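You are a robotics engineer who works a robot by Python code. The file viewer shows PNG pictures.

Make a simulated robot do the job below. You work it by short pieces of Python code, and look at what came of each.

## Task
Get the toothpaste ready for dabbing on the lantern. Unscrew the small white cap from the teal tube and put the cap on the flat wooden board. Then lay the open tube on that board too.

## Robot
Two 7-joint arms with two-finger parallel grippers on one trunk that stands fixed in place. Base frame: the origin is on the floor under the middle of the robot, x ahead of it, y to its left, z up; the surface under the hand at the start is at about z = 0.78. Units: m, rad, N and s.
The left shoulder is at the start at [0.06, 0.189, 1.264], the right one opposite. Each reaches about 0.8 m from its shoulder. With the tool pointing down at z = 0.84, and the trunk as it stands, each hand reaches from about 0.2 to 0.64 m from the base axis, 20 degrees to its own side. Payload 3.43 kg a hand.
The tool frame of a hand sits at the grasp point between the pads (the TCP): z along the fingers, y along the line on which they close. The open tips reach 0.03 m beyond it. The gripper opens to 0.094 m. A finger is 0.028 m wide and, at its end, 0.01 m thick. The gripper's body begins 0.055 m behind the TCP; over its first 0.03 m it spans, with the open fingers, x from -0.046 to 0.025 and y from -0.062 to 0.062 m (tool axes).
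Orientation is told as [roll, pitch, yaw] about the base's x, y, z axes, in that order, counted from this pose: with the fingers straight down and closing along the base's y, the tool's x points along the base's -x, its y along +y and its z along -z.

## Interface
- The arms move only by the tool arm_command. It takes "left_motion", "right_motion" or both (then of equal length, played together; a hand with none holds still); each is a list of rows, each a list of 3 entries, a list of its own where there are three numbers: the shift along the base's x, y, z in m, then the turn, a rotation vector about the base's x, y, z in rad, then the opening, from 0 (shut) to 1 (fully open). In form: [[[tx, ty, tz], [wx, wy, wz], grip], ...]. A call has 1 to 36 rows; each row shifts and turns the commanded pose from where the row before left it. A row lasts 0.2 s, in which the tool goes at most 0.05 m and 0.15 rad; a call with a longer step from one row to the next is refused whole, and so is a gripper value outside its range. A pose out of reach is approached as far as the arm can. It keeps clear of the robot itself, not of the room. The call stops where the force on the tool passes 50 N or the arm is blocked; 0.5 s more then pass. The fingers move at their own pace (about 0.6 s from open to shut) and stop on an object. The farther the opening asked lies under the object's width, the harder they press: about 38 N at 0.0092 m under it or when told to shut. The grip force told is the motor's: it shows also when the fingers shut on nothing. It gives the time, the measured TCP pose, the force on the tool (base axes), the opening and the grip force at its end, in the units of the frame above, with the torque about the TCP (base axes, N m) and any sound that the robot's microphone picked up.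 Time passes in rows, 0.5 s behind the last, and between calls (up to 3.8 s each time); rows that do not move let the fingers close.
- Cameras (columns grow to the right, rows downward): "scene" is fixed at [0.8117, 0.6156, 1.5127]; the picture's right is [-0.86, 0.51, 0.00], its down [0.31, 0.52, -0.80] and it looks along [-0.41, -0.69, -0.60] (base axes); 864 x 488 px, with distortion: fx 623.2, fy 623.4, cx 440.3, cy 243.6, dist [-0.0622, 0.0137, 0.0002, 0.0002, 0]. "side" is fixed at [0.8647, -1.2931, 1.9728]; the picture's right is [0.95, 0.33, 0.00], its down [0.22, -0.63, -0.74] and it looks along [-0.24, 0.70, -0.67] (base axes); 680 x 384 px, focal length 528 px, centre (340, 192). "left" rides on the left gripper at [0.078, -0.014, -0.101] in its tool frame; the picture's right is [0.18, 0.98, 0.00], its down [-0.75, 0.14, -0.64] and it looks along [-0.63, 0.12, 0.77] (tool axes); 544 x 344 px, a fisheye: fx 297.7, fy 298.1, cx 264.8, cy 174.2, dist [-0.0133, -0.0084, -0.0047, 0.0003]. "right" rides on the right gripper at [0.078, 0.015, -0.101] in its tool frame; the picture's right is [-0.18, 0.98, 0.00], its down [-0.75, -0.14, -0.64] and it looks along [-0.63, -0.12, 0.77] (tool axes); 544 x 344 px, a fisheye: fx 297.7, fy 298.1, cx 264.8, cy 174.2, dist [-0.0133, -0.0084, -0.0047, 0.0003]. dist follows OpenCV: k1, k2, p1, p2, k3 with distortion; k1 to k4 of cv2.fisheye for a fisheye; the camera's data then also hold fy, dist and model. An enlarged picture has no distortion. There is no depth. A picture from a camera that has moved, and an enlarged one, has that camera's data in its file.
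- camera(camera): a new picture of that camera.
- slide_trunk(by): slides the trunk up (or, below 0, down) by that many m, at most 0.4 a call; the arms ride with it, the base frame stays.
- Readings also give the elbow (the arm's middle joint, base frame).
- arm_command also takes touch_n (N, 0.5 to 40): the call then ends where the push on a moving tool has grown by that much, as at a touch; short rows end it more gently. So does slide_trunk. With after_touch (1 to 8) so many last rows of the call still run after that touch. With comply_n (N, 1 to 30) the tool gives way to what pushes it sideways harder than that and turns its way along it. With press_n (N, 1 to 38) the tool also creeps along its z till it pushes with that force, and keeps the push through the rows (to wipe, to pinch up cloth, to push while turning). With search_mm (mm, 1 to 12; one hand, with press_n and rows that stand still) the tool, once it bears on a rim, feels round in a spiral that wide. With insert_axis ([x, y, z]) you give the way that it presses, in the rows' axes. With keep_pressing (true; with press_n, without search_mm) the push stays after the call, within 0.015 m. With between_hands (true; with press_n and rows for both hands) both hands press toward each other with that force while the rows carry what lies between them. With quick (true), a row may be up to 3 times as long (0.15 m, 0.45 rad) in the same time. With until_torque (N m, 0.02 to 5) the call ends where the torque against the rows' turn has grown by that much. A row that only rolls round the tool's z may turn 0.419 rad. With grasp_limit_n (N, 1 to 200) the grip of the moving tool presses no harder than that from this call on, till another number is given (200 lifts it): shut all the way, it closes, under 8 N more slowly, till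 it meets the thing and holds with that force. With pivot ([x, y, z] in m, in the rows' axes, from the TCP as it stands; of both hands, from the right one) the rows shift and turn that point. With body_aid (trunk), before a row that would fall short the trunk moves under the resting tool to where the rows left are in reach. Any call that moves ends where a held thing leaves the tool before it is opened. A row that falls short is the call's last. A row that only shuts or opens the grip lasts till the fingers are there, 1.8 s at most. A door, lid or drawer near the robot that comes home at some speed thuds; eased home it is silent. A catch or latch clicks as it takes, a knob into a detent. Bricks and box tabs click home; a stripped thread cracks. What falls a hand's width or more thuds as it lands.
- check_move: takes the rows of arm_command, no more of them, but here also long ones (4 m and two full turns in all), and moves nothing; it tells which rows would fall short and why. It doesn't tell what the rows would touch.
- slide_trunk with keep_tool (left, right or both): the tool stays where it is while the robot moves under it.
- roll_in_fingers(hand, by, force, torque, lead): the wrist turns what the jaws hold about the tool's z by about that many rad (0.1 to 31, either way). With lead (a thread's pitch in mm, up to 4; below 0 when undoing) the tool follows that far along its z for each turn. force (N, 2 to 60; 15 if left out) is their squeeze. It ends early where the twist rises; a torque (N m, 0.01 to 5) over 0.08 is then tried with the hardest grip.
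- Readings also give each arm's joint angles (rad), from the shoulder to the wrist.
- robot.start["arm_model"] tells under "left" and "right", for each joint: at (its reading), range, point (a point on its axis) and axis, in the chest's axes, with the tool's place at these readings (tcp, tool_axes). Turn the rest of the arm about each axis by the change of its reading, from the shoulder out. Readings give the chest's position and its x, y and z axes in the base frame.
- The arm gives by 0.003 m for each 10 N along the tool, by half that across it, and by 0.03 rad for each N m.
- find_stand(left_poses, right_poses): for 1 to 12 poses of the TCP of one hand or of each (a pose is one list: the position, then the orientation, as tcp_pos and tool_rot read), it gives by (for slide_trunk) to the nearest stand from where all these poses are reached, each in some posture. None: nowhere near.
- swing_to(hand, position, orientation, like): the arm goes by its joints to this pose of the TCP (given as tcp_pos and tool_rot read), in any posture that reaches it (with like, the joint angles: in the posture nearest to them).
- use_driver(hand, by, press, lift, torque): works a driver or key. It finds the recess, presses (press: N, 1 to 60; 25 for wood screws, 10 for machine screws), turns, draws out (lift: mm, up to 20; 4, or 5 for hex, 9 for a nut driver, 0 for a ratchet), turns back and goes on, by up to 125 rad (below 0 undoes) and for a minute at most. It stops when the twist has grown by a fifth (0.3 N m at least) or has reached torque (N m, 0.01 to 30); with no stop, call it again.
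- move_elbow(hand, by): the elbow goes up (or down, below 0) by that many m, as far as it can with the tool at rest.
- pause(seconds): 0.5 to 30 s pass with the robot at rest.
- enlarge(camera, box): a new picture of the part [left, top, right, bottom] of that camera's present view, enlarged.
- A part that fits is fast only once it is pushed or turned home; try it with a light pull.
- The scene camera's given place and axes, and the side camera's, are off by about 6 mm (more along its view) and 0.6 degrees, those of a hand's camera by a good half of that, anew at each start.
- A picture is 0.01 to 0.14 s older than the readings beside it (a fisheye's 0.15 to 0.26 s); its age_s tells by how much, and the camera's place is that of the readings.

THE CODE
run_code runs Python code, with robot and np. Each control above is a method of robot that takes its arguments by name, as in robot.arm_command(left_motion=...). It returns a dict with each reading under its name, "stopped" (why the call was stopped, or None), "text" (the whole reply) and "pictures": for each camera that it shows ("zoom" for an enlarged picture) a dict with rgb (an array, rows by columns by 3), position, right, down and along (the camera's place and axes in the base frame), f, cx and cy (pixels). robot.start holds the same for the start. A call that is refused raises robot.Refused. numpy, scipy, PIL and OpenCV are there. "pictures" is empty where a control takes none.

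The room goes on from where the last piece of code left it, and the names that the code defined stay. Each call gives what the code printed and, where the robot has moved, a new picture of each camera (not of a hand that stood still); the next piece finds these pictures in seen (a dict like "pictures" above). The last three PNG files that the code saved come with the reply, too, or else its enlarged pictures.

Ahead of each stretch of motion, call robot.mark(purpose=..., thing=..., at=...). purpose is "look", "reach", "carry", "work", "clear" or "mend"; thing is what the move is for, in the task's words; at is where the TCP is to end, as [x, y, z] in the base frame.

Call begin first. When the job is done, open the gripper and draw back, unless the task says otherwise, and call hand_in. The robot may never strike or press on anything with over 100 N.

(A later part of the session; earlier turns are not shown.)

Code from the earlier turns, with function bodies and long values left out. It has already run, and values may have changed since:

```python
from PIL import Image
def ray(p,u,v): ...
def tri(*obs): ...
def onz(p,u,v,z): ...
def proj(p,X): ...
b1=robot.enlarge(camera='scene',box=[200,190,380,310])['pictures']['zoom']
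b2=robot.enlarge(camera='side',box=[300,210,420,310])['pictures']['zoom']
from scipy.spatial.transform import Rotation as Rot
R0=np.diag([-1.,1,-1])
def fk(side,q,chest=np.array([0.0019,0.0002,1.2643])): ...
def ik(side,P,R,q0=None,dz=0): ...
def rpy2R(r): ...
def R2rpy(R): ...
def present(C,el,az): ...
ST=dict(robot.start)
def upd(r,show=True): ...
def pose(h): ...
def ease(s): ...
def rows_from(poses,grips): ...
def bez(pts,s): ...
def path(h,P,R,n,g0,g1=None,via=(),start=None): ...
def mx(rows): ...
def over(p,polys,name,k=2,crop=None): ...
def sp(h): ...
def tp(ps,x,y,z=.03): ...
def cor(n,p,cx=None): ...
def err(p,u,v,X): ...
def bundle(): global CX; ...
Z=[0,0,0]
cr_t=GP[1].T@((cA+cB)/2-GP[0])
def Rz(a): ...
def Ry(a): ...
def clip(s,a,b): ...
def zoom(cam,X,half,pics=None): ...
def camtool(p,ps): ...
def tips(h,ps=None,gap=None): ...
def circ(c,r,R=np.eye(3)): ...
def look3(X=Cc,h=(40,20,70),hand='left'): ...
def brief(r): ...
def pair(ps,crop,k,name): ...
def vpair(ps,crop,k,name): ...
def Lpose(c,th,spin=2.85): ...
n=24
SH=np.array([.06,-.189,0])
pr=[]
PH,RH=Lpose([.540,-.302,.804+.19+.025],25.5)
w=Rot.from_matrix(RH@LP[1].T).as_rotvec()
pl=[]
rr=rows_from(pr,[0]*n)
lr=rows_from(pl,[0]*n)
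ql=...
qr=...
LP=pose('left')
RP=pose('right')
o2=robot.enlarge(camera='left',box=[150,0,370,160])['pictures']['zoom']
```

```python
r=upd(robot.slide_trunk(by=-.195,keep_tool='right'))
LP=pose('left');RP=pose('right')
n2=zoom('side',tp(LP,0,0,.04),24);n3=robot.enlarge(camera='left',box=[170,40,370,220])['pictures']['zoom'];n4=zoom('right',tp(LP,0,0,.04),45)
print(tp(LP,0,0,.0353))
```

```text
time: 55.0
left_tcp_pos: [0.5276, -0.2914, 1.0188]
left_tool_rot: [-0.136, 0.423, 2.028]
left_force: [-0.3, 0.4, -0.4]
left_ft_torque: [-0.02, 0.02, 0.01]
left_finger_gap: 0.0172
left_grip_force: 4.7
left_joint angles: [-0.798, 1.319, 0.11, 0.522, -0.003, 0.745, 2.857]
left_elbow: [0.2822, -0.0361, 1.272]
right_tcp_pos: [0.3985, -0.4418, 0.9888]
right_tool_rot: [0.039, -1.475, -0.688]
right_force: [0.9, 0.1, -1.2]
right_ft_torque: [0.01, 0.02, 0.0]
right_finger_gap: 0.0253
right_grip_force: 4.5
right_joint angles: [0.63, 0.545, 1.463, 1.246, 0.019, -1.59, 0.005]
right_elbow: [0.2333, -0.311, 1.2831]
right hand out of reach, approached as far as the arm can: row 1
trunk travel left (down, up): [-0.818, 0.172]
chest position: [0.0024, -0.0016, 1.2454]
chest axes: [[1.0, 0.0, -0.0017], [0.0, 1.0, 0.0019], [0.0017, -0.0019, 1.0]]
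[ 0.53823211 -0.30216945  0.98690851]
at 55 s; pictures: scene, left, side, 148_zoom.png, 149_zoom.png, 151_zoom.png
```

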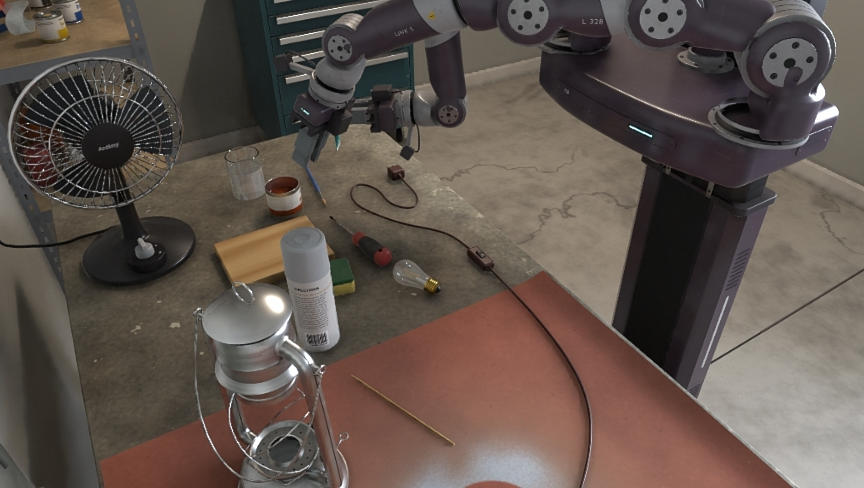

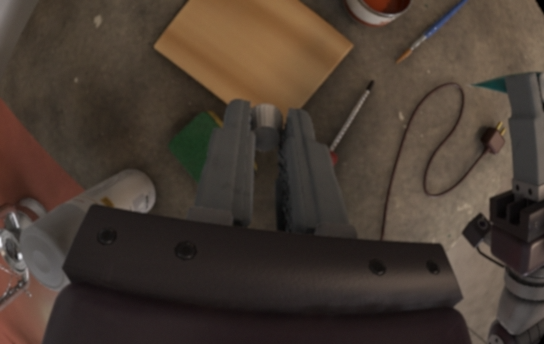

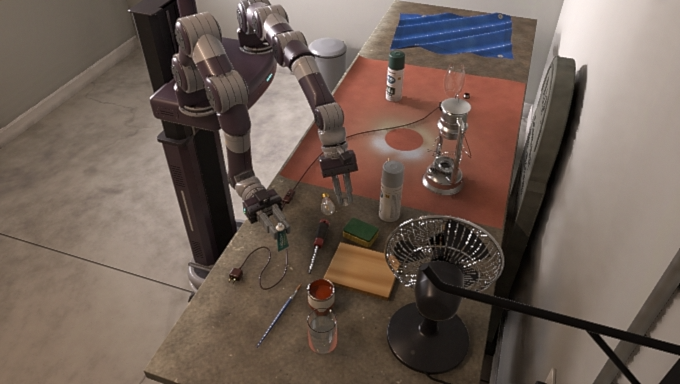

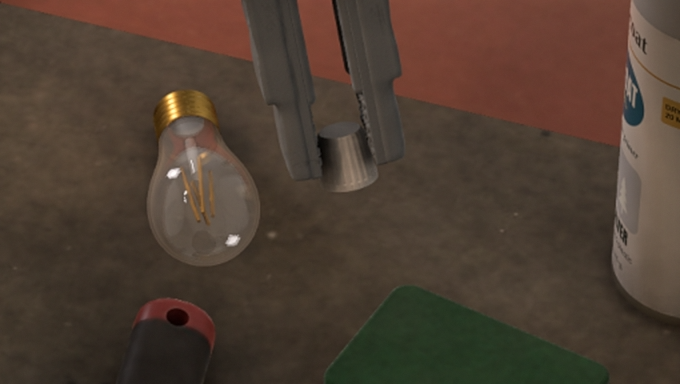

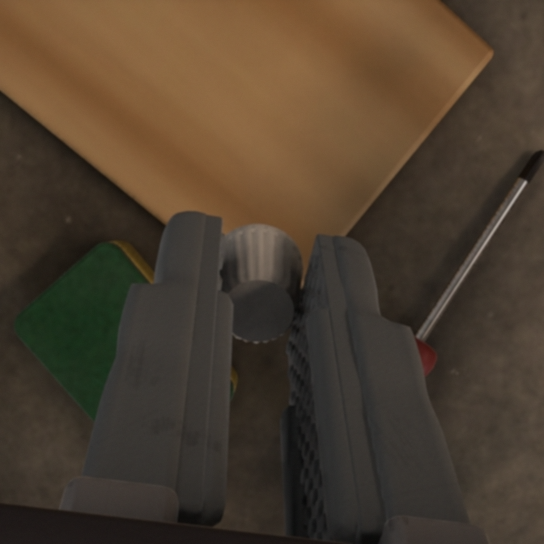

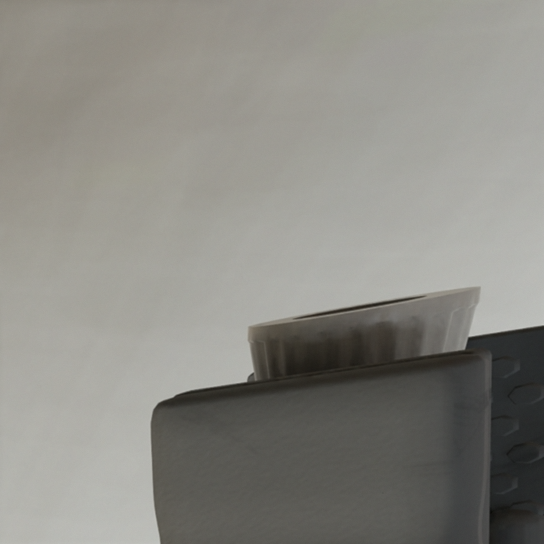

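```python
print(robot.check_move(right_motion=[[[0,0,.03],Z,0.]]*6)['text'])
az0=np.radians(-36.6);n=24
Rend=rpy2R([0,0,np.radians(-130)]);spin=np.radians(-130)-az0
base=Rz(az0)@Ry(-np.radians(84.5))@R0;e=Rot.from_matrix(RP[1]@base.T).as_rotvec();print(e)
PE=np.array([.405,-.445,1.085])
pr=[]
for i in range(n+1):
    s=ease(i/n);pr.append((RP[0]+(PE-RP[0])*s,Rot.from_rotvec(e*(1-s)).as_matrix()@Rz(az0)@Ry(-np.radians(84.5)*(1-s))@Rz(spin*s)@R0))
rr=rows_from(pr,[0]*n);print(mx(rr));qr=ST['right_joint angles']
for i in range(0,n+1,3):
    qr,e2,_=ik('right',*pr[i],q0=qr,dz=-.02);print(i,qr,e2,'cam',tp(pr[i],.1,.015,-.11).round(3),'crimp',tp(pr[i],*cr_t).round(3))
print(fk('left',ST['left_joint angles'],np.array(ST['chest position']))[2].round(3))
print(robot.check_move(right_motion=rr)['text'])
```

```text
every row is in reach
[ 0.00282084 -0.00245437 -0.01038862]
(np.float64(0.006015569717623686), np.float64(0.13659809357509672))
0 [ 0.64  0.55  1.46  1.24  0.01 -1.58  0.  ] 0.0 cam [ 0.313 -0.358  0.9  ] crimp [ 0.417 -0.457  0.913]
3 [ 0.64  0.48  1.44  1.31  0.01 -1.5   0.07] 0.0 cam [ 0.313 -0.349  0.913] crimp [ 0.416 -0.45   0.916]
6 [ 0.64  0.33  1.37  1.48  0.01 -1.28  0.26] 0.0 cam [ 0.317 -0.33   0.951] crimp [ 0.415 -0.432  0.926]
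9 [ 0.64  0.18  1.22  1.64  0.01 -0.91  0.52] 0.0 cam [ 0.33  -0.311  1.011] crimp [ 0.415 -0.41   0.948]
12 [ 0.64  0.11  1.04  1.7   0.01 -0.44  0.81] 0.0 cam [ 0.358 -0.307  1.08 ] crimp [ 0.42  -0.391  0.98 ]
15 [ 0.64  0.22  0.73  1.73  0.17 -0.01  0.94] 0.0 cam [ 0.399 -0.321  1.139] crimp [ 0.429 -0.382  1.012]
18 [ 0.64  0.31  0.59  1.61 -0.    0.4   1.38] 0.0 cam [ 0.44  -0.346  1.176] crimp [ 0.441 -0.382  1.036]
21 [ 0.64  0.4   0.5   1.5  -0.    0.68  1.56] 0.0 cam [ 0.47  -0.369  1.192] crimp [ 0.448 -0.386  1.05 ]
24 [ 0.64  0.45  0.47  1.45 -0.    0.78  1.63] 0.0 cam [ 0.481 -0.378  1.195] crimp [ 0.451 -0.388  1.054]
[[ 0.06   0.187  1.146]
 [ 0.06   0.187  1.246]
 [ 0.168  0.077  1.286]
 [ 0.281 -0.039  1.274]
 [ 0.346 -0.106  1.274]
 [ 0.465 -0.228  1.206]
 [ 0.486 -0.249  1.143]]
every row is in reach
at 55 s; pictures: scene, side
```

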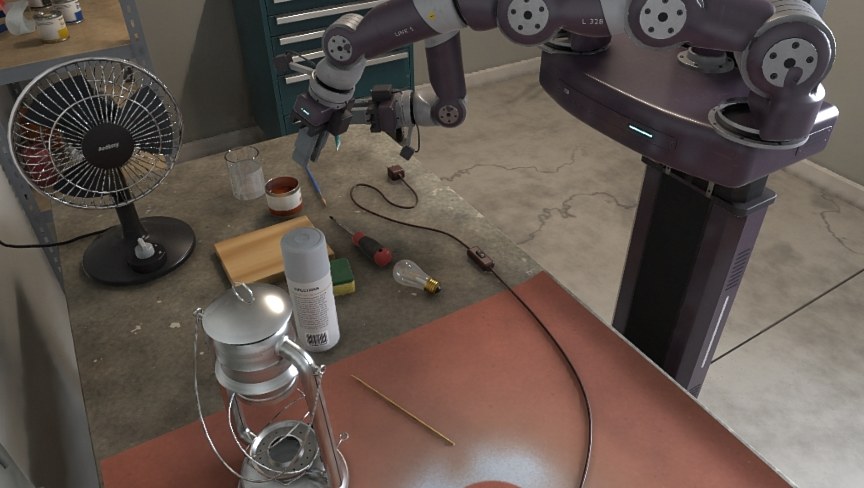

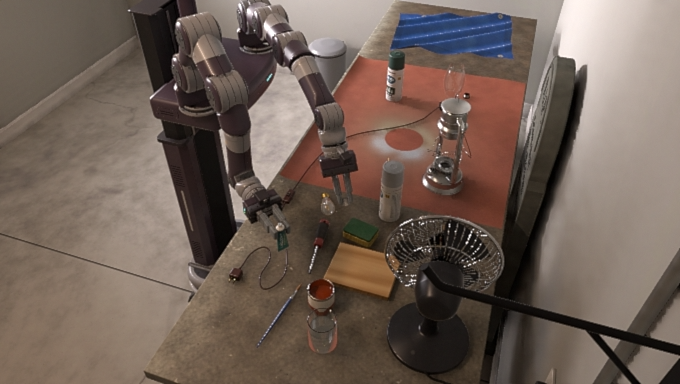

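```python
n=16;PE=np.array([.405,-.445,1.06]);pr=[]
for i in range(n+1):
    s=ease(i/n);pr.append((RP[0]+(PE-RP[0])*s,Rot.from_rotvec(e*(1-s)).as_matrix()@Rz(az0)@Ry(-np.radians(84.5)*(1-s))@R0))
rr=rows_from(pr,[0]*n);print(mx(rr))
robot.mark(purpose='carry',thing='open tube',at=PE.tolist())
r=upd(robot.arm_command(right_motion=rr))
LP=pose('left');RP=pose('right');cb=tp(LP,0,0,.0353);print(cb)
if r['stopped'] is None and RP[0][2]>1.05 and ST['left_finger_gap']>.015:
    by=float(.825-cb[2])
    robot.mark(purpose='carry',thing='white cap',at=(LP[0]+[0,0,by-.02]).tolist())
    r=upd(robot.slide_trunk(by=by))
LP=pose('left');RP=pose('right')
n2=zoom('side',tp(LP,0,0,.04),24);n3=robot.enlarge(camera='left',box=[170,40,370,220])['pictures']['zoom'];n4=zoom('right',tp(LP,0,0,.04),45)
print(tp(LP,0,0,.0353))
```

```text
(np.float64(0.006674523005962393), np.float64(0.13757343846473735))
time: 58.6
left_tcp_pos: [0.5277, -0.2914, 1.0189]
left_tool_rot: [-0.136, 0.423, 2.028]
left_force: [0.3, -0.4, 0.3]
left_ft_torque: [-0.03, -0.01, 0.01]
left_finger_gap: 0.0172
left_grip_force: 5.1
left_joint angles: [-0.798, 1.316, 0.112, 0.524, -0.003, 0.744, 2.857]
left_elbow: [0.2805, -0.037, 1.2754]
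right_tcp_pos: [0.4049, -0.4444, 1.0609]
right_tool_rot: [0.001, 0.004, -0.641]
right_force: [0.2, -0.1, -0.2]
right_ft_torque: [-0.02, 0.0, -0.02]
right_finger_gap: 0.0253
right_grip_force: 4.5
right_joint angles: [0.637, 0.424, 0.593, 1.389, 0.0, 0.737, 0.003]
right_elbow: [0.2379, -0.3178, 1.4471]
right joints allow a turn about the tool's z of: [2.967, -2.967]
trunk travel left (down, up): [-0.818, 0.172]
chest position: [0.0025, -0.0017, 1.2454]
chest axes: [[1.0, 0.0, -0.0018], [0.0, 1.0, 0.002], [0.0018, -0.002, 1.0]]
[ 0.53833211 -0.30216945  0.98700851]
time: 62.0
left_tcp_pos: [0.5286, -0.2905, 0.8576]
left_tool_rot: [-0.136, 0.423, 2.028]
left_force: [0.1, 0.6, 0.4]
left_ft_torque: [0.03, -0.01, 0.06]
left_finger_gap: 0.0172
left_grip_force: 4.7
left_joint angles: [-0.798, 1.323, 0.126, 0.501, -0.005, 0.745, 2.859]
left_elbow: [0.2832, -0.0357, 1.1112]
right_tcp_pos: [0.4038, -0.4455, 0.8999]
right_tool_rot: [0.003, 0.002, -0.641]
right_force: [-0.7, -0.5, -0.2]
right_ft_torque: [0.01, -0.03, -0.01]
right_finger_gap: 0.0253
right_grip_force: 4.7
right_joint angles: [0.637, 0.431, 0.593, 1.388, 0.0, 0.728, 0.002]
right_elbow: [0.2351, -0.3199, 1.2861]
trunk travel left (down, up): [-0.656, 0.334]
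chest position: [0.0018, -0.0032, 1.0868]
chest axes: [[1.0, 0.0, -0.0017], [0.0, 1.0, 0.0019], [0.0017, -0.0019, 1.0]]
[ 0.53923211 -0.30126945  0.82570851]
at 62 s; pictures: scene, right, left, side, 158_zoom.png, 159_zoom.png, 161_zoom.png
```

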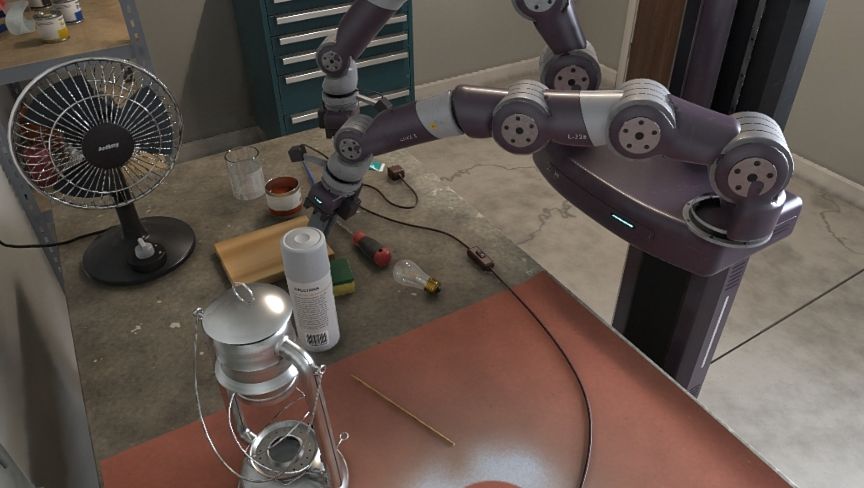

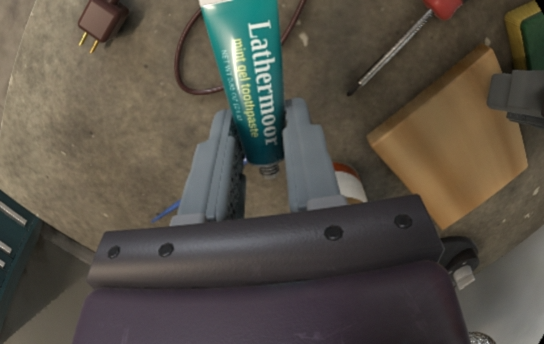

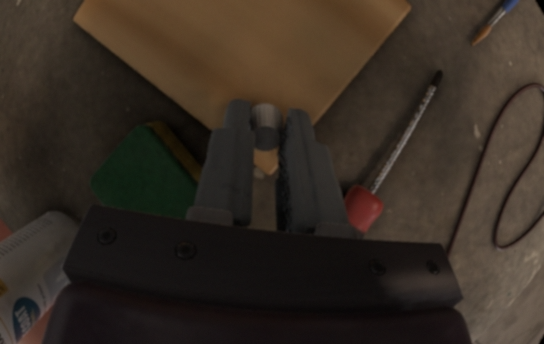

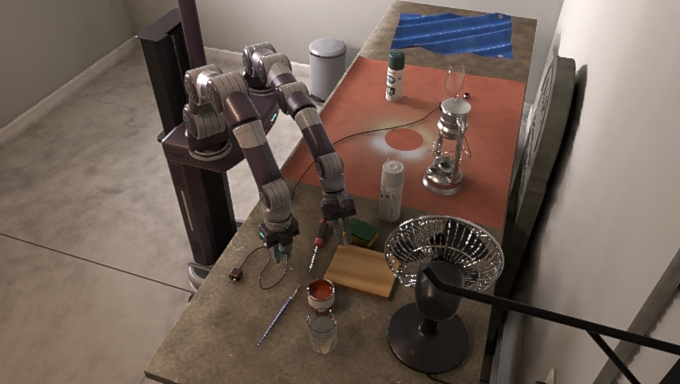

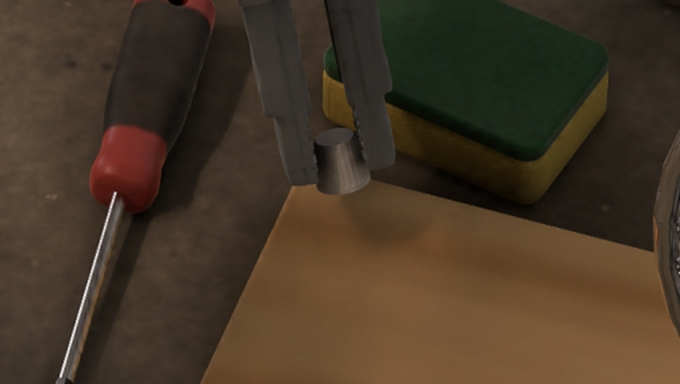

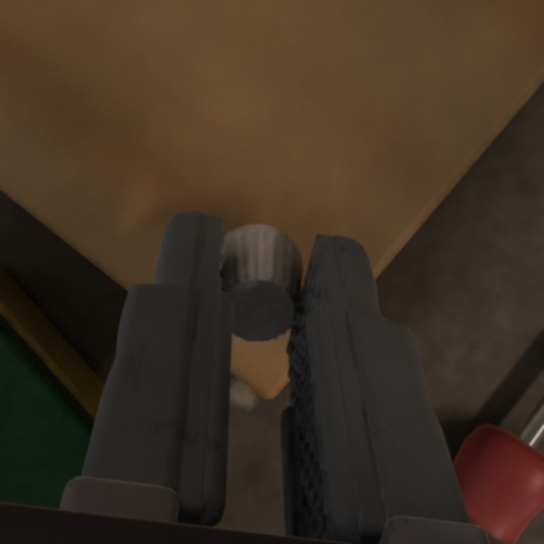

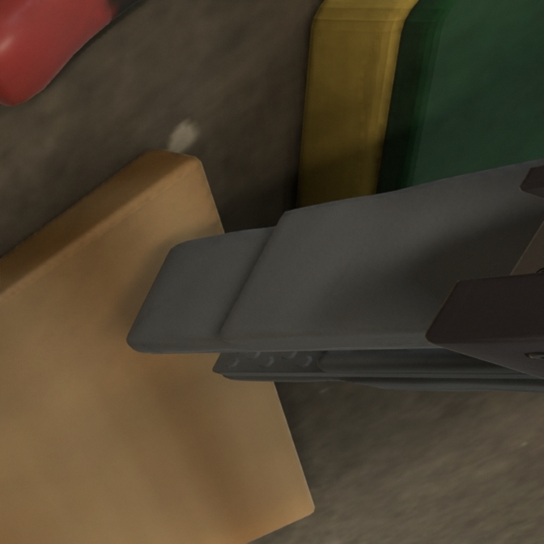

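```python
print('corner',tri((cor('left',n3),270,400),(cor('right',n4),200,157),(cor('side',b2),266,126),(cor('scene',b1),613,256)))
print('far left',tri((cor('left',o2),54,225),(cor('right',n4),315,513)))
print('cap top',tri((cor('left',n3),260,311),(cor('side',n2),333,137)),tp(LP,0,0,.0173))
for th in (24,25,26):
    P,R=Lpose([.540,-.302,.802],th);print(th,robot.check_move(left_motion=path('left',P,R,3,0))['text'][:140],ik('left',P,R,q0=ST['left_joint angles'],dz=-.178))
```

```text
corner (array([ 0.5162, -0.2772,  0.7968]), [0.0021, 0.001, 0.0012, 0.0003])
far left (array([ 0.7072, -0.2757,  0.7939]), [0.0035, 0.0035])
cap top (array([ 0.5335, -0.2973,  0.8383]), [0.0008, 0.0008]) [ 0.53381064 -0.29577795  0.84197046]
24 every row is in reach (array([-0.8 ,  1.54, -0.05,  0.38,  0.  ,  0.85,  2.85]), np.float64(0.0), np.float64(0.0))
25 every row is in reach (array([-0.8 ,  1.46,  0.04,  0.42,  0.  ,  0.78,  2.85]), np.float64(0.0), np.float64(0.0))
26 every row is in reach (array([-0.8 ,  1.4 ,  0.1 ,  0.46,  0.  ,  0.73,  2.85]), np.float64(0.0), np.float64(0.0))
at 62 s; pictures: scene, side
```

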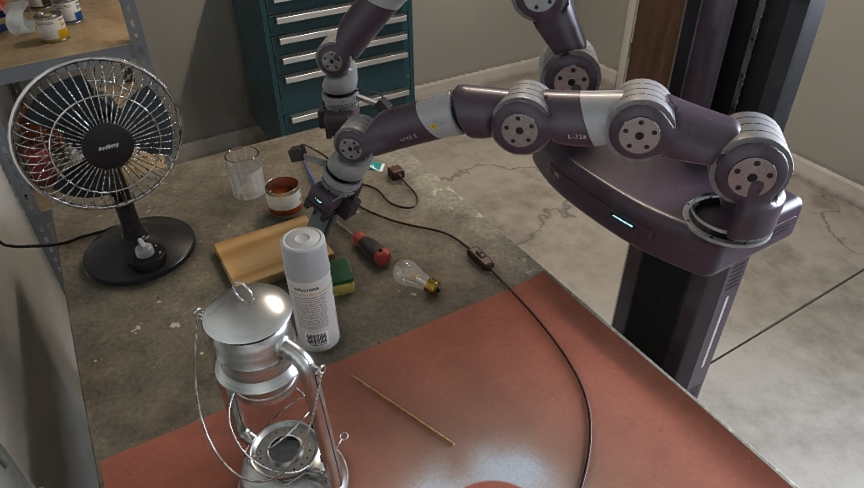

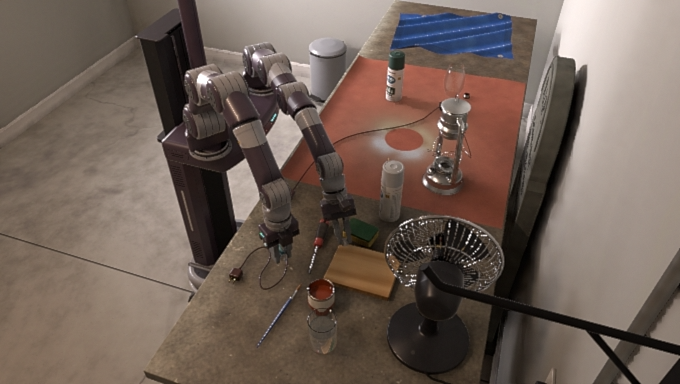

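```python
fw=np.array([.695,-.719,0])
rows=[[[0,0,-.0035],Z,0.]]*4+[[(fw*.0002+[0,0,-.0008]).tolist(),Z,0.]]*16
r=robot.arm_command(left_motion=rows,touch_n=1.5);upd(r)
LP=pose('left');print(tp(LP,0,0,.0353))
n2=zoom('side',tp(LP,0,0,.04),20);n3=robot.enlarge(camera='left',box=[200,60,340,200])['pictures']['zoom'];n4=zoom('right',tp(LP,0,0,.04),35)
```

```text
time: 65.5
left_tcp_pos: [0.53, -0.2917, 0.8373]
left_tool_rot: [-0.136, 0.423, 2.028]
left_force: [0.7, -0.4, 0.2]
left_ft_torque: [-0.01, 0.01, -0.07]
left_finger_gap: 0.0172
left_grip_force: 4.7
left_joint angles: [-0.798, 1.396, 0.099, 0.457, -0.003, 0.74, 2.855]
left_elbow: [0.2835, -0.04, 1.0906]
right_tcp_pos: [0.4044, -0.4446, 0.8986]
right_tool_rot: [0.003, 0.002, -0.641]
right_force: [-0.3, -1.4, -0.4]
right_ft_torque: [0.02, -0.01, -0.01]
right_finger_gap: 0.0253
right_grip_force: 4.5
right_joint angles: [0.637, 0.433, 0.593, 1.388, 0.0, 0.728, 0.002]
right_elbow: [0.237, -0.3225, 1.283]
left joints allow a turn about the tool's z of: [5.76, -0.175]
trunk travel left (down, up): [-0.659, 0.331]
chest position: [0.0027, -0.0034, 1.0864]
chest axes: [[1.0, 0.0, -0.0017], [0.0, 1.0, 0.0021], [0.0017, -0.0021, 1.0]]
stopped in row 15 (left hand): the force on the tool changed by as much as was asked; the commanded pose now lies on the row's line, as far along as the tool got
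[ 0.54063211 -0.30246945  0.80540851]
at 65 s; pictures: scene, left, side, 168_zoom.png, 169_zoom.png, 171_zoom.png
```

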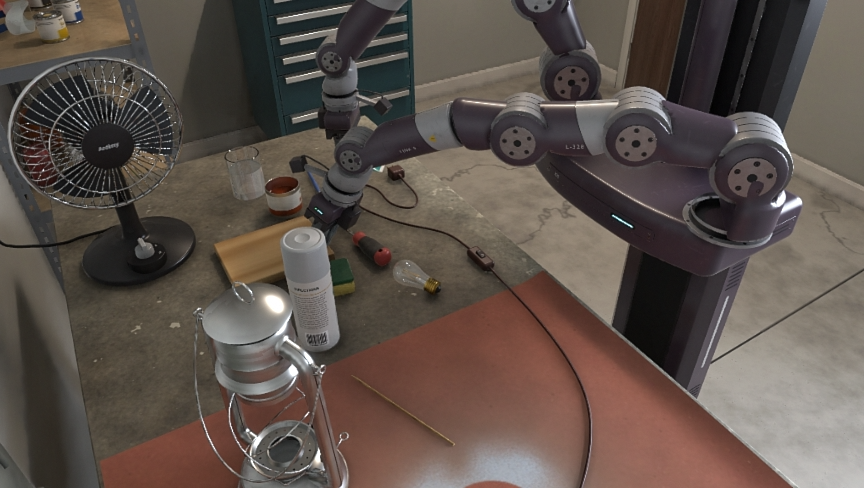

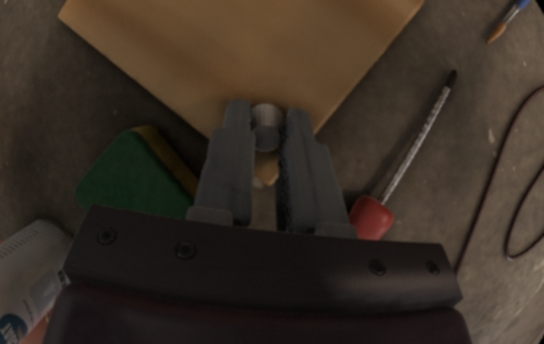

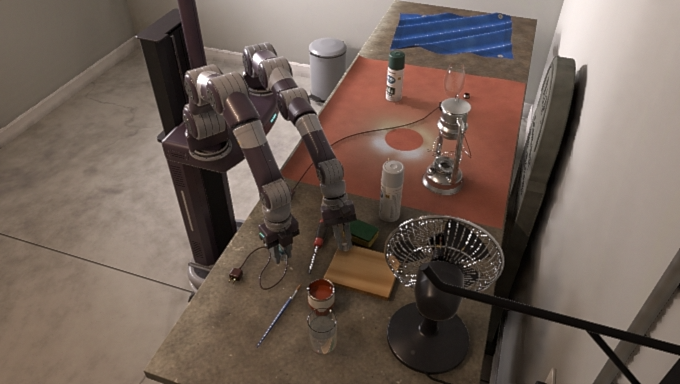

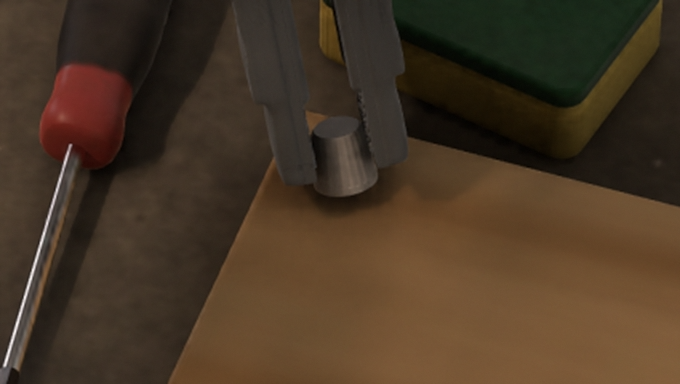

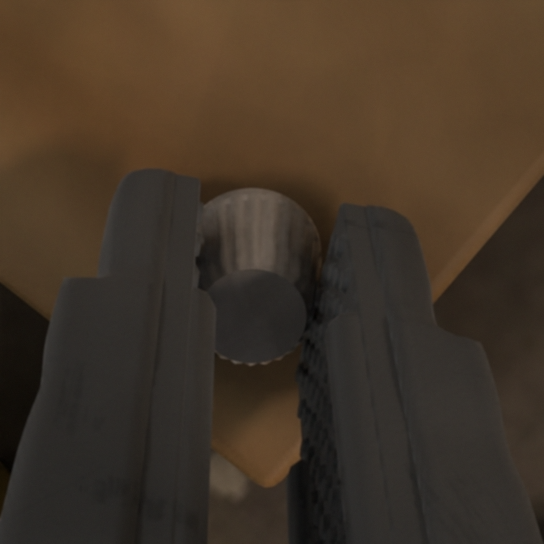

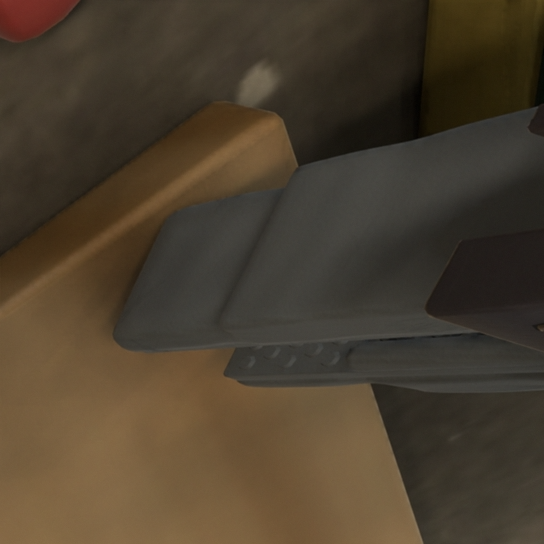

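```python
rows=[[(fw*.0005+[0,0,-.0004]).tolist(),Z,0.]]*3+[[Z,Z,0.]]*3
brief(robot.arm_command(left_motion=rows))
n5=robot.enlarge(camera='left',box=[200,60,340,200])['pictures']['zoom'];n6=zoom('side',tp(LP,0,0,.04),20)
pair([n3,n5],[150,140,380,400],3,'a.png');pair([n2,n6],[250,80,430,230],4,'b.png')
if ST['left_mean force'][2]>.6:
    robot.mark(purpose='clear',thing='white cap',at=ST['left_tcp_pos'])
    brief(robot.arm_command(left_motion=[[Z,Z,.225],[Z,Z,.225],[Z,Z,.27],[Z,Z,.34]]))
    Image.fromarray(zoom('side',tp(LP,0,0,.04),20)['rgb']).save('c.png')
```

```text
None {'left_tcp_pos': [0.5307, -0.2922, 0.8359], 'left_tool_rot': [-0.139, 0.423, 2.028], 'left_force': [-0.3, 0.5, 1.6], 'left_mean force': [0.33, 0.4, 2.0], 'left_ft_torque': [-0.03, 0.0, 0.01], 'left_finger_gap': 0.0172, 'left_grip_force': 5.0, 'right_tcp_pos': [0.4044, -0.4445, 0.8986], 'right_tool_rot': [0.003, 0.002, -0.641], 'right_force': [-0.3, 0.3, -0.1], 'right_mean force': [0.13, -0.02, -0.24], 'right_ft_torque': [-0.01, -0.01, 0.01], 'right_finger_gap': 0.0253, 'right_grip_force': 4.7}
None {'left_tcp_pos': [0.5304, -0.294, 0.835], 'left_tool_rot': [-0.14, 0.425, 2.027], 'left_force': [-0.4, -0.3, 0.8], 'left_mean force': [0.14, 0.33, 0.46], 'left_ft_torque': [0.0, 0.02, -0.01], 'left_finger_gap': 0.0315, 'left_grip_force': 0.1, 'right_tcp_pos': [0.4045, -0.4446, 0.8986], 'right_tool_rot': [0.003, 0.002, -0.641], 'right_force': [0.3, -0.7, -0.1], 'right_mean force': [0.16, 0.23, -0.4], 'right_ft_torque': [0.0, 0.04, -0.01], 'right_finger_gap': 0.0253, 'right_grip_force': 4.7}
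at 68 s; pictures: scene, left, side, a.png, b.png, c.png
```

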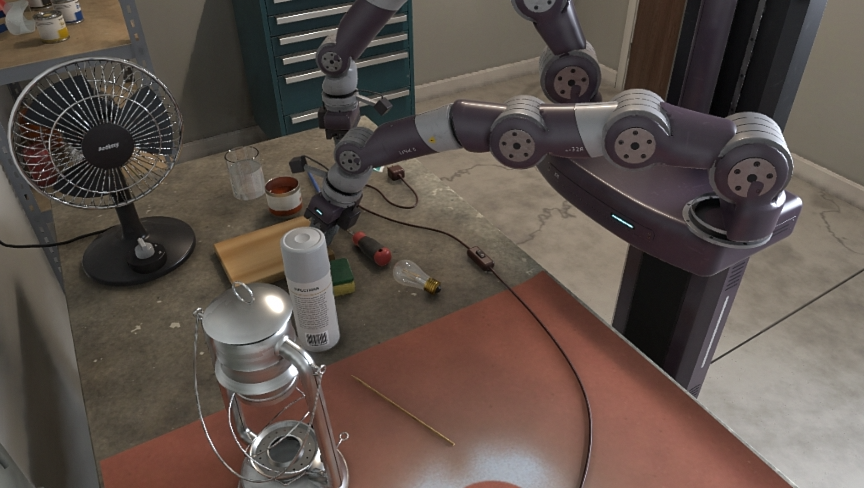

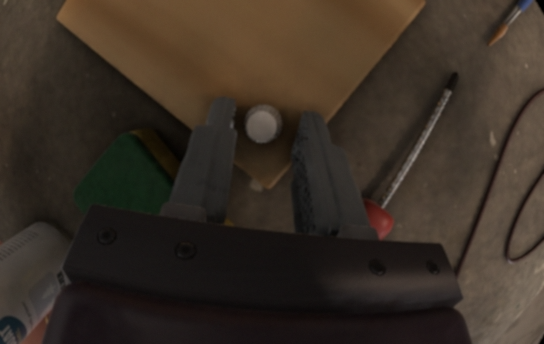

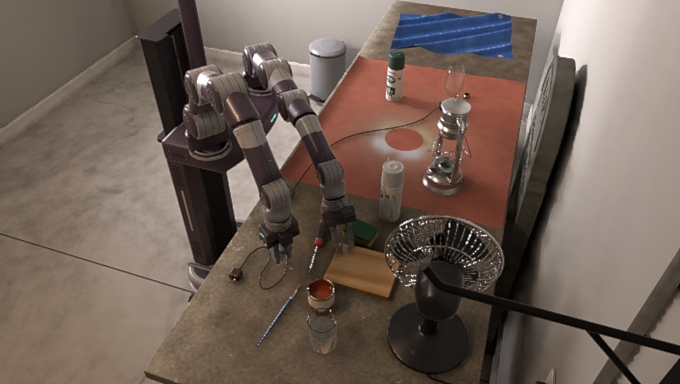

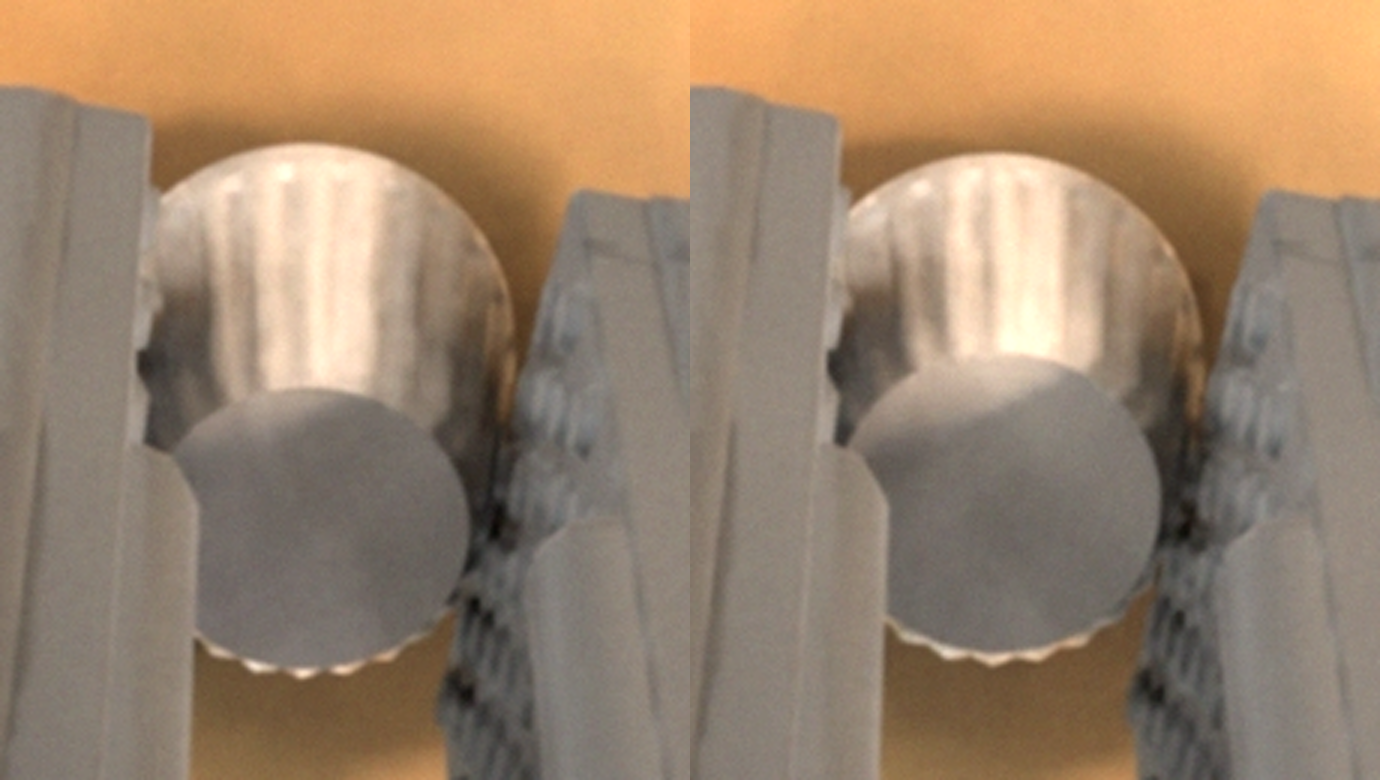

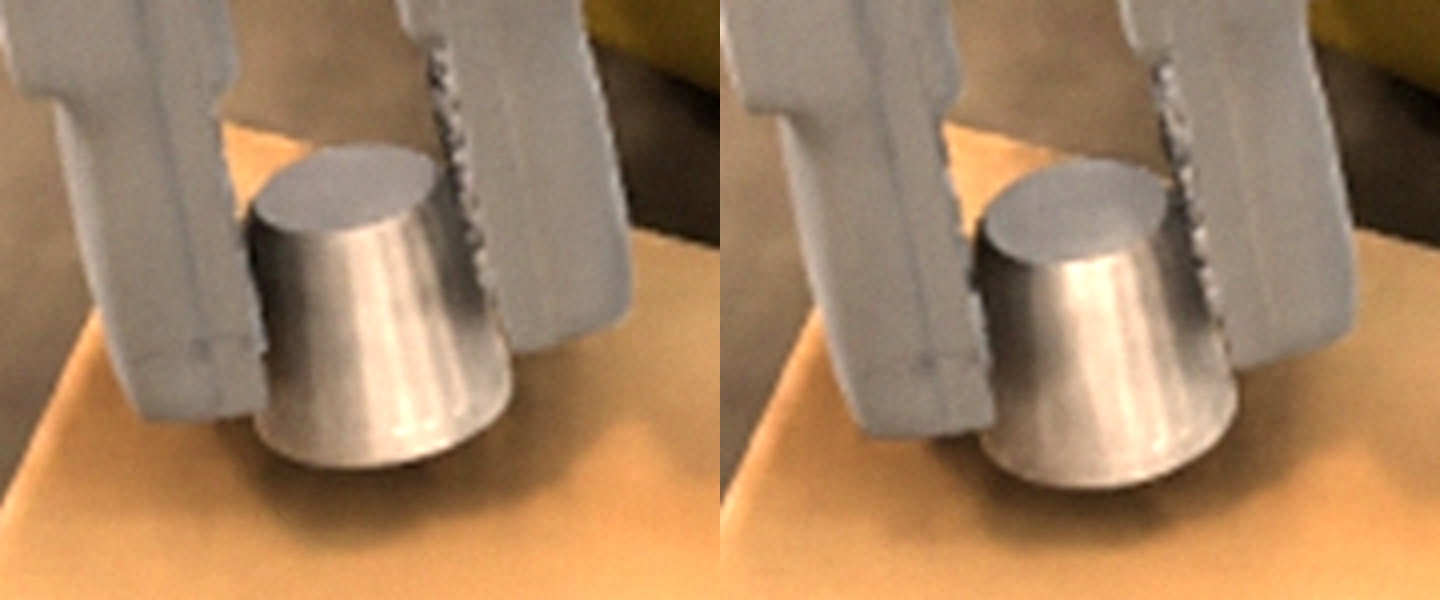

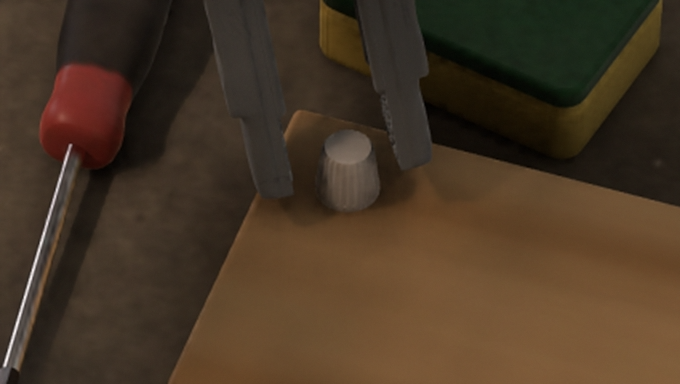

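```python
LP=pose('left');RP=pose('right');n=28
PLe=np.array([.41,.03,.93]);aE=np.arctan2(PLe[1]-.189,PLe[0]-.06);RLe=Rz(aE)@Ry(-np.radians(8))@Rz(2.7)@R0
w=Rot.from_matrix(RLe@LP[1].T).as_rotvec();pl=[];pr=[]
PT=np.array([.557,-.368,.853]);RT=rpy2R([0,0,np.radians(-130)]);w2=Rot.from_matrix(RT@RP[1].T).as_rotvec()
for i in range(n+1):
    s=clip(i/n,0,.8);pl.append((bez([LP[0],LP[0]-LP[1][:,2]*.06,LP[0]-LP[1][:,2]*.13,PLe],s),Rot.from_rotvec(w*s**3).as_matrix()@LP[1]))
    t=clip(i/n,.42,1);u=clip(i/n,.35,.97);pr.append((bez([RP[0],[.53,-.375,.885],PT],t),Rot.from_rotvec(w2*u).as_matrix()@RP[1]))
lr=rows_from(pl,[.34+.66*clip(i/n,.25,.7) for i in range(1,n+1)]);rr=rows_from(pr,[0]*n);print(mx(lr),mx(rr))
ql,qr=ST['left_joint angles'],ST['right_joint angles']
for i in range(0,n+1,2):
    ql,e1,e1r=ik('left',*pl[i],q0=ql,dz=-.178);qr,e2,e2r=ik('right',*pr[i],q0=qr,dz=-.178)
    print(i,pl[i][0].round(3),ql[5:],e1r,'|',pr[i][0].round(3),qr[[2,5]],e2r,'crimp',tp(pr[i],*cr_t).round(3),'cam',tp(pr[i],.09,.015,-.11).round(3))
print(robot.check_move(left_motion=lr+[[Z,Z,1.]],right_motion=rr+[[[0,0,-.023],Z,0.]])['text'])
```

```text
(np.float64(0.032845088952354565), np.float64(0.04044517043041144)) (np.float64(0.018829372017812245), np.float64(0.14050566234062484))
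0 [ 0.53  -0.294  0.835] [0.79 2.86] 0.0 | [ 0.404 -0.445  0.899] [0.59 0.74] 0.0 crimp [ 0.345 -0.402  0.868] cam [ 0.341 -0.379  1.009]
2 [ 0.529 -0.293  0.839] [0.77 2.86] 0.0 | [ 0.404 -0.445  0.899] [0.59 0.74] 0.0 crimp [ 0.345 -0.402  0.868] cam [ 0.341 -0.379  1.009]
4 [ 0.526 -0.289  0.849] [0.73 2.86] 0.0 | [ 0.404 -0.445  0.899] [0.59 0.74] 0.0 crimp [ 0.345 -0.402  0.868] cam [ 0.341 -0.379  1.009]
6 [ 0.52  -0.283  0.864] [0.69 2.86] 0.0 | [ 0.404 -0.445  0.899] [0.59 0.74] 0.0 crimp [ 0.345 -0.402  0.868] cam [ 0.341 -0.379  1.009]
8 [ 0.512 -0.271  0.882] [0.65 2.86] 0.0 | [ 0.404 -0.445  0.899] [0.59 0.74] 0.0 crimp [ 0.345 -0.402  0.868] cam [ 0.341 -0.379  1.009]
10 [ 0.502 -0.25   0.901] [0.61 2.86] 0.0 | [ 0.404 -0.445  0.899] [0.59 0.74] 0.0 crimp [ 0.345 -0.402  0.868] cam [ 0.341 -0.379  1.009]
12 [ 0.488 -0.217  0.917] [0.57 2.86] 0.0 | [ 0.405 -0.445  0.899] [0.59 0.74] 0.0 crimp [ 0.348 -0.397  0.868] cam [ 0.346 -0.375  1.009]
14 [ 0.471 -0.169  0.928] [0.54 2.84] 0.0 | [ 0.417 -0.438  0.897] [0.58 0.75] 0.0 crimp [ 0.37  -0.382  0.866] cam [ 0.371 -0.359  1.007]
16 [ 0.451 -0.11   0.934] [0.52 2.81] 0.0 | [ 0.444 -0.423  0.893] [0.55 0.77] 0.0 crimp [ 0.411 -0.357  0.863] cam [ 0.418 -0.336  1.004]
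18 [ 0.433 -0.048  0.934] [0.51 2.77] 0.0 | [ 0.477 -0.406  0.888] [0.51 0.81] 0.0 crimp [ 0.462 -0.333  0.857] cam [ 0.475 -0.315  0.998]
20 [0.418 0.004 0.932] [0.51 2.72] 0.0 | [ 0.507 -0.39   0.88 ] [0.46 0.85] 0.0 crimp [ 0.513 -0.317  0.849] cam [ 0.531 -0.302  0.99 ]
22 [0.41  0.029 0.93 ] [0.51 2.7 ] 0.0 | [ 0.531 -0.378  0.871] [0.42 0.89] 0.0 crimp [ 0.555 -0.309  0.84 ] cam [ 0.576 -0.299  0.981]
24 [0.41 0.03 0.93] [0.51 2.7 ] 0.0 | [ 0.547 -0.372  0.862] [0.34 0.91] 0.0 crimp [ 0.584 -0.309  0.831] cam [ 0.607 -0.303  0.972]
26 [0.41 0.03 0.93] [0.51 2.7 ] 0.0 | [ 0.555 -0.369  0.856] [0.25 0.91] 0.0 crimp [ 0.6   -0.311  0.825] cam [ 0.623 -0.308  0.966]
28 [0.41 0.03 0.93] [0.51 2.7 ] 0.0 | [ 0.557 -0.368  0.853] [0.22 0.91] 0.0 crimp [ 0.603 -0.311  0.822] cam [ 0.626 -0.309  0.963]
every row is in reach
at 68 s; pictures: scene, side
```

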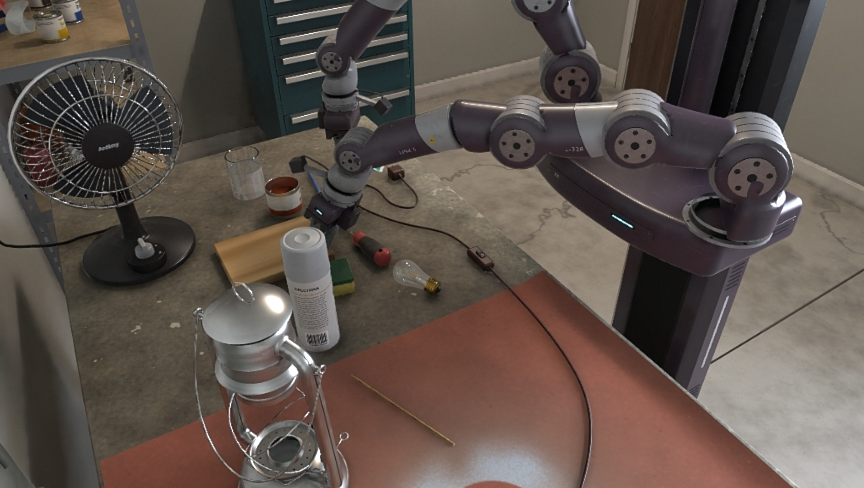

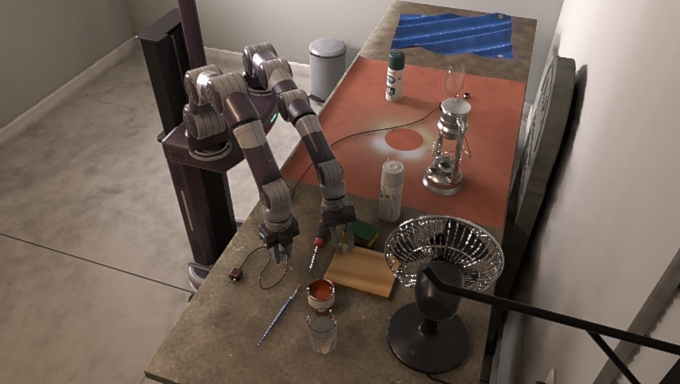

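```python
robot.mark(purpose='carry',thing='open tube',at=[.557,-.368,.832])
r=upd(robot.arm_command(left_motion=lr,right_motion=rr))
RP=pose('right');print(tp(RP,*cr_t))
n2=robot.enlarge(camera='side',box=[310,230,410,305])['pictures']['zoom'];n3=robot.enlarge(camera='scene',box=[205,195,355,295])['pictures']['zoom']
```

```text
time: 74.4
left_tcp_pos: [0.4098, 0.0313, 0.9307]
left_tool_rot: [-0.053, 0.123, 2.269]
left_force: [-0.5, 0.4, -1.0]
left_ft_torque: [-0.01, -0.01, -0.01]
left_finger_gap: 0.0913
left_grip_force: 0.1
left_joint angles: [-0.421, 0.134, 0.682, 1.669, 0.01, 0.517, 2.684]
left_elbow: [0.2086, 0.1217, 1.3286]
right_tcp_pos: [0.5566, -0.3684, 0.853]
right_tool_rot: [0.0, 0.0, -2.27]
right_force: [-0.1, 0.0, -0.1]
right_ft_torque: [-0.01, -0.02, -0.03]
right_finger_gap: 0.0253
right_grip_force: 4.8
right_joint angles: [0.346, 0.92, 0.374, 0.92, 0.0, 0.93, 1.923]
right_elbow: [0.3331, -0.284, 1.1937]
left joints allow a turn about the tool's z of: [5.585, -0.175]
right joints allow a turn about the tool's z of: [1.047, -4.887]
trunk travel left (down, up): [-0.659, 0.331]
chest position: [0.0018, -0.0, 1.0871]
chest axes: [[1.0, 0.0, -0.002], [0.0, 1.0, 0.001], [0.002, -0.001, 1.0]]
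[ 0.60293786 -0.31137364  0.82198416]
at 74 s; pictures: scene, right, left, side, 182_zoom.png, 183_zoom.png
```

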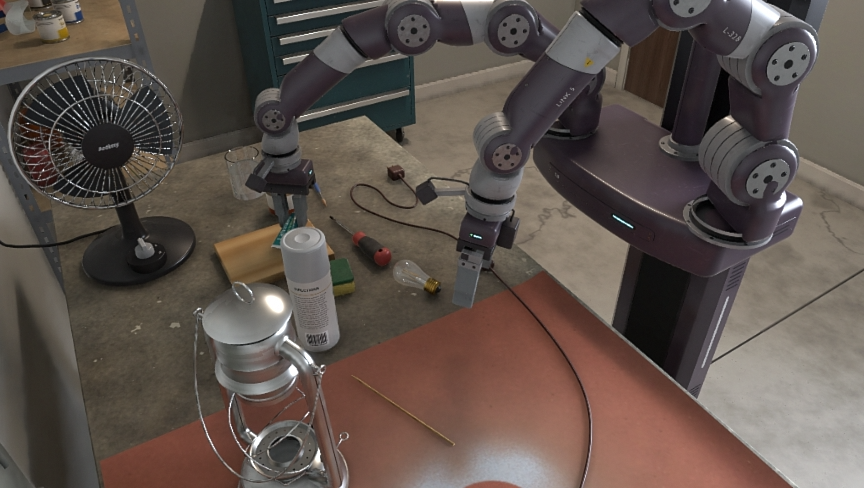

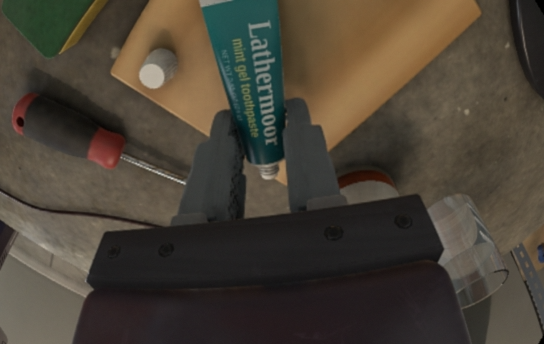

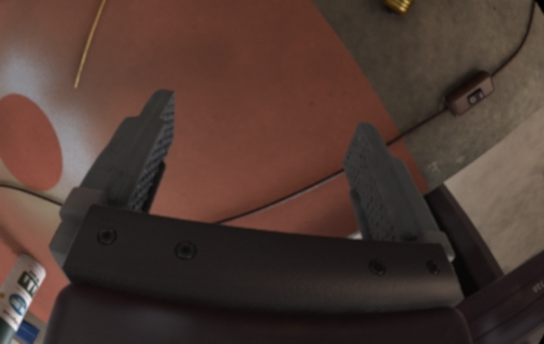

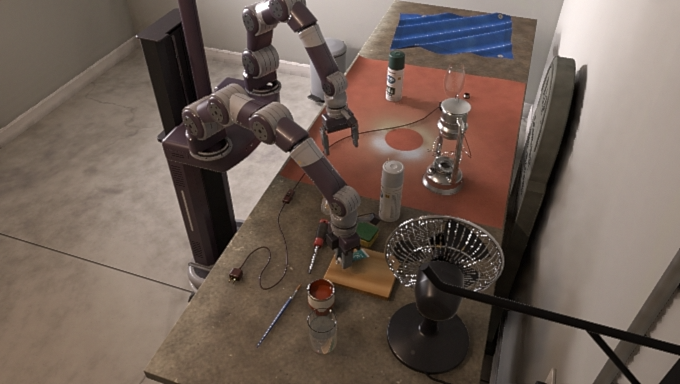

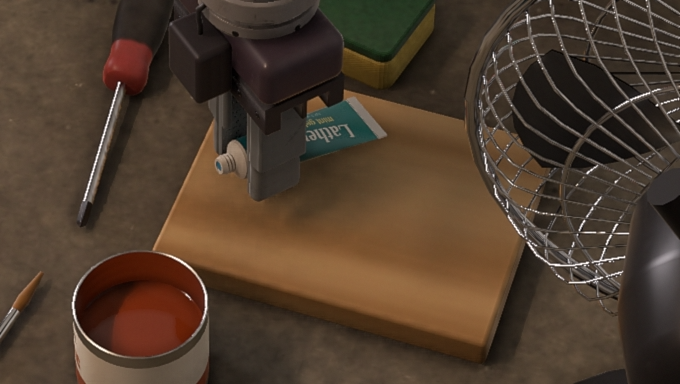

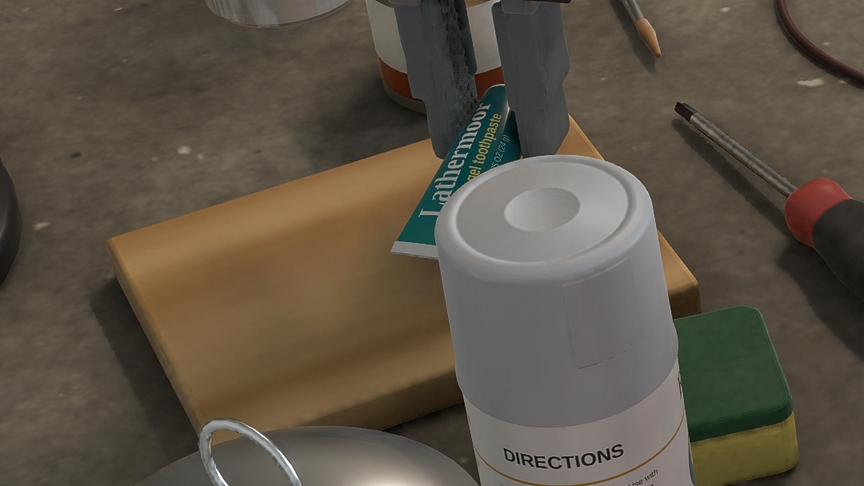

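```python
rows=[[[0,0,-.0038],Z,0.]]*4+[[[0,0,-.001],Z,0.]]*12
brief(robot.arm_command(right_motion=rows,touch_n=2))
n2=robot.enlarge(camera='side',box=[320,240,385,290])['pictures']['zoom'];n3=robot.enlarge(camera='right',box=[100,0,360,220])['pictures']['zoom']
```

```text
stopped in row 13 (right hand): the force on the tool changed by as much as was asked; the commanded pose now lies on the row's line, as far along as the tool got {'left_tcp_pos': [0.4097, 0.0314, 0.9307], 'left_tool_rot': [-0.055, 0.126, 2.269], 'left_force': [0.5, 0.0, -0.4], 'left_ft_torque': [0.02, -0.01, 0.03], 'left_finger_gap': 0.0913, 'left_grip_force': 0.1, 'right_tcp_pos': [0.5565, -0.3679, 0.8304], 'right_tool_rot': [-0.002, 0.0, -2.27], 'right_force': [-1.2, 0.7, -0.2], 'right_ft_torque': [0.0, -0.01, 0.02], 'right_finger_gap': 0.0253, 'right_grip_force': 4.8}
at 77 s; pictures: scene, right, side, 186_zoom.png, 187_zoom.png
```

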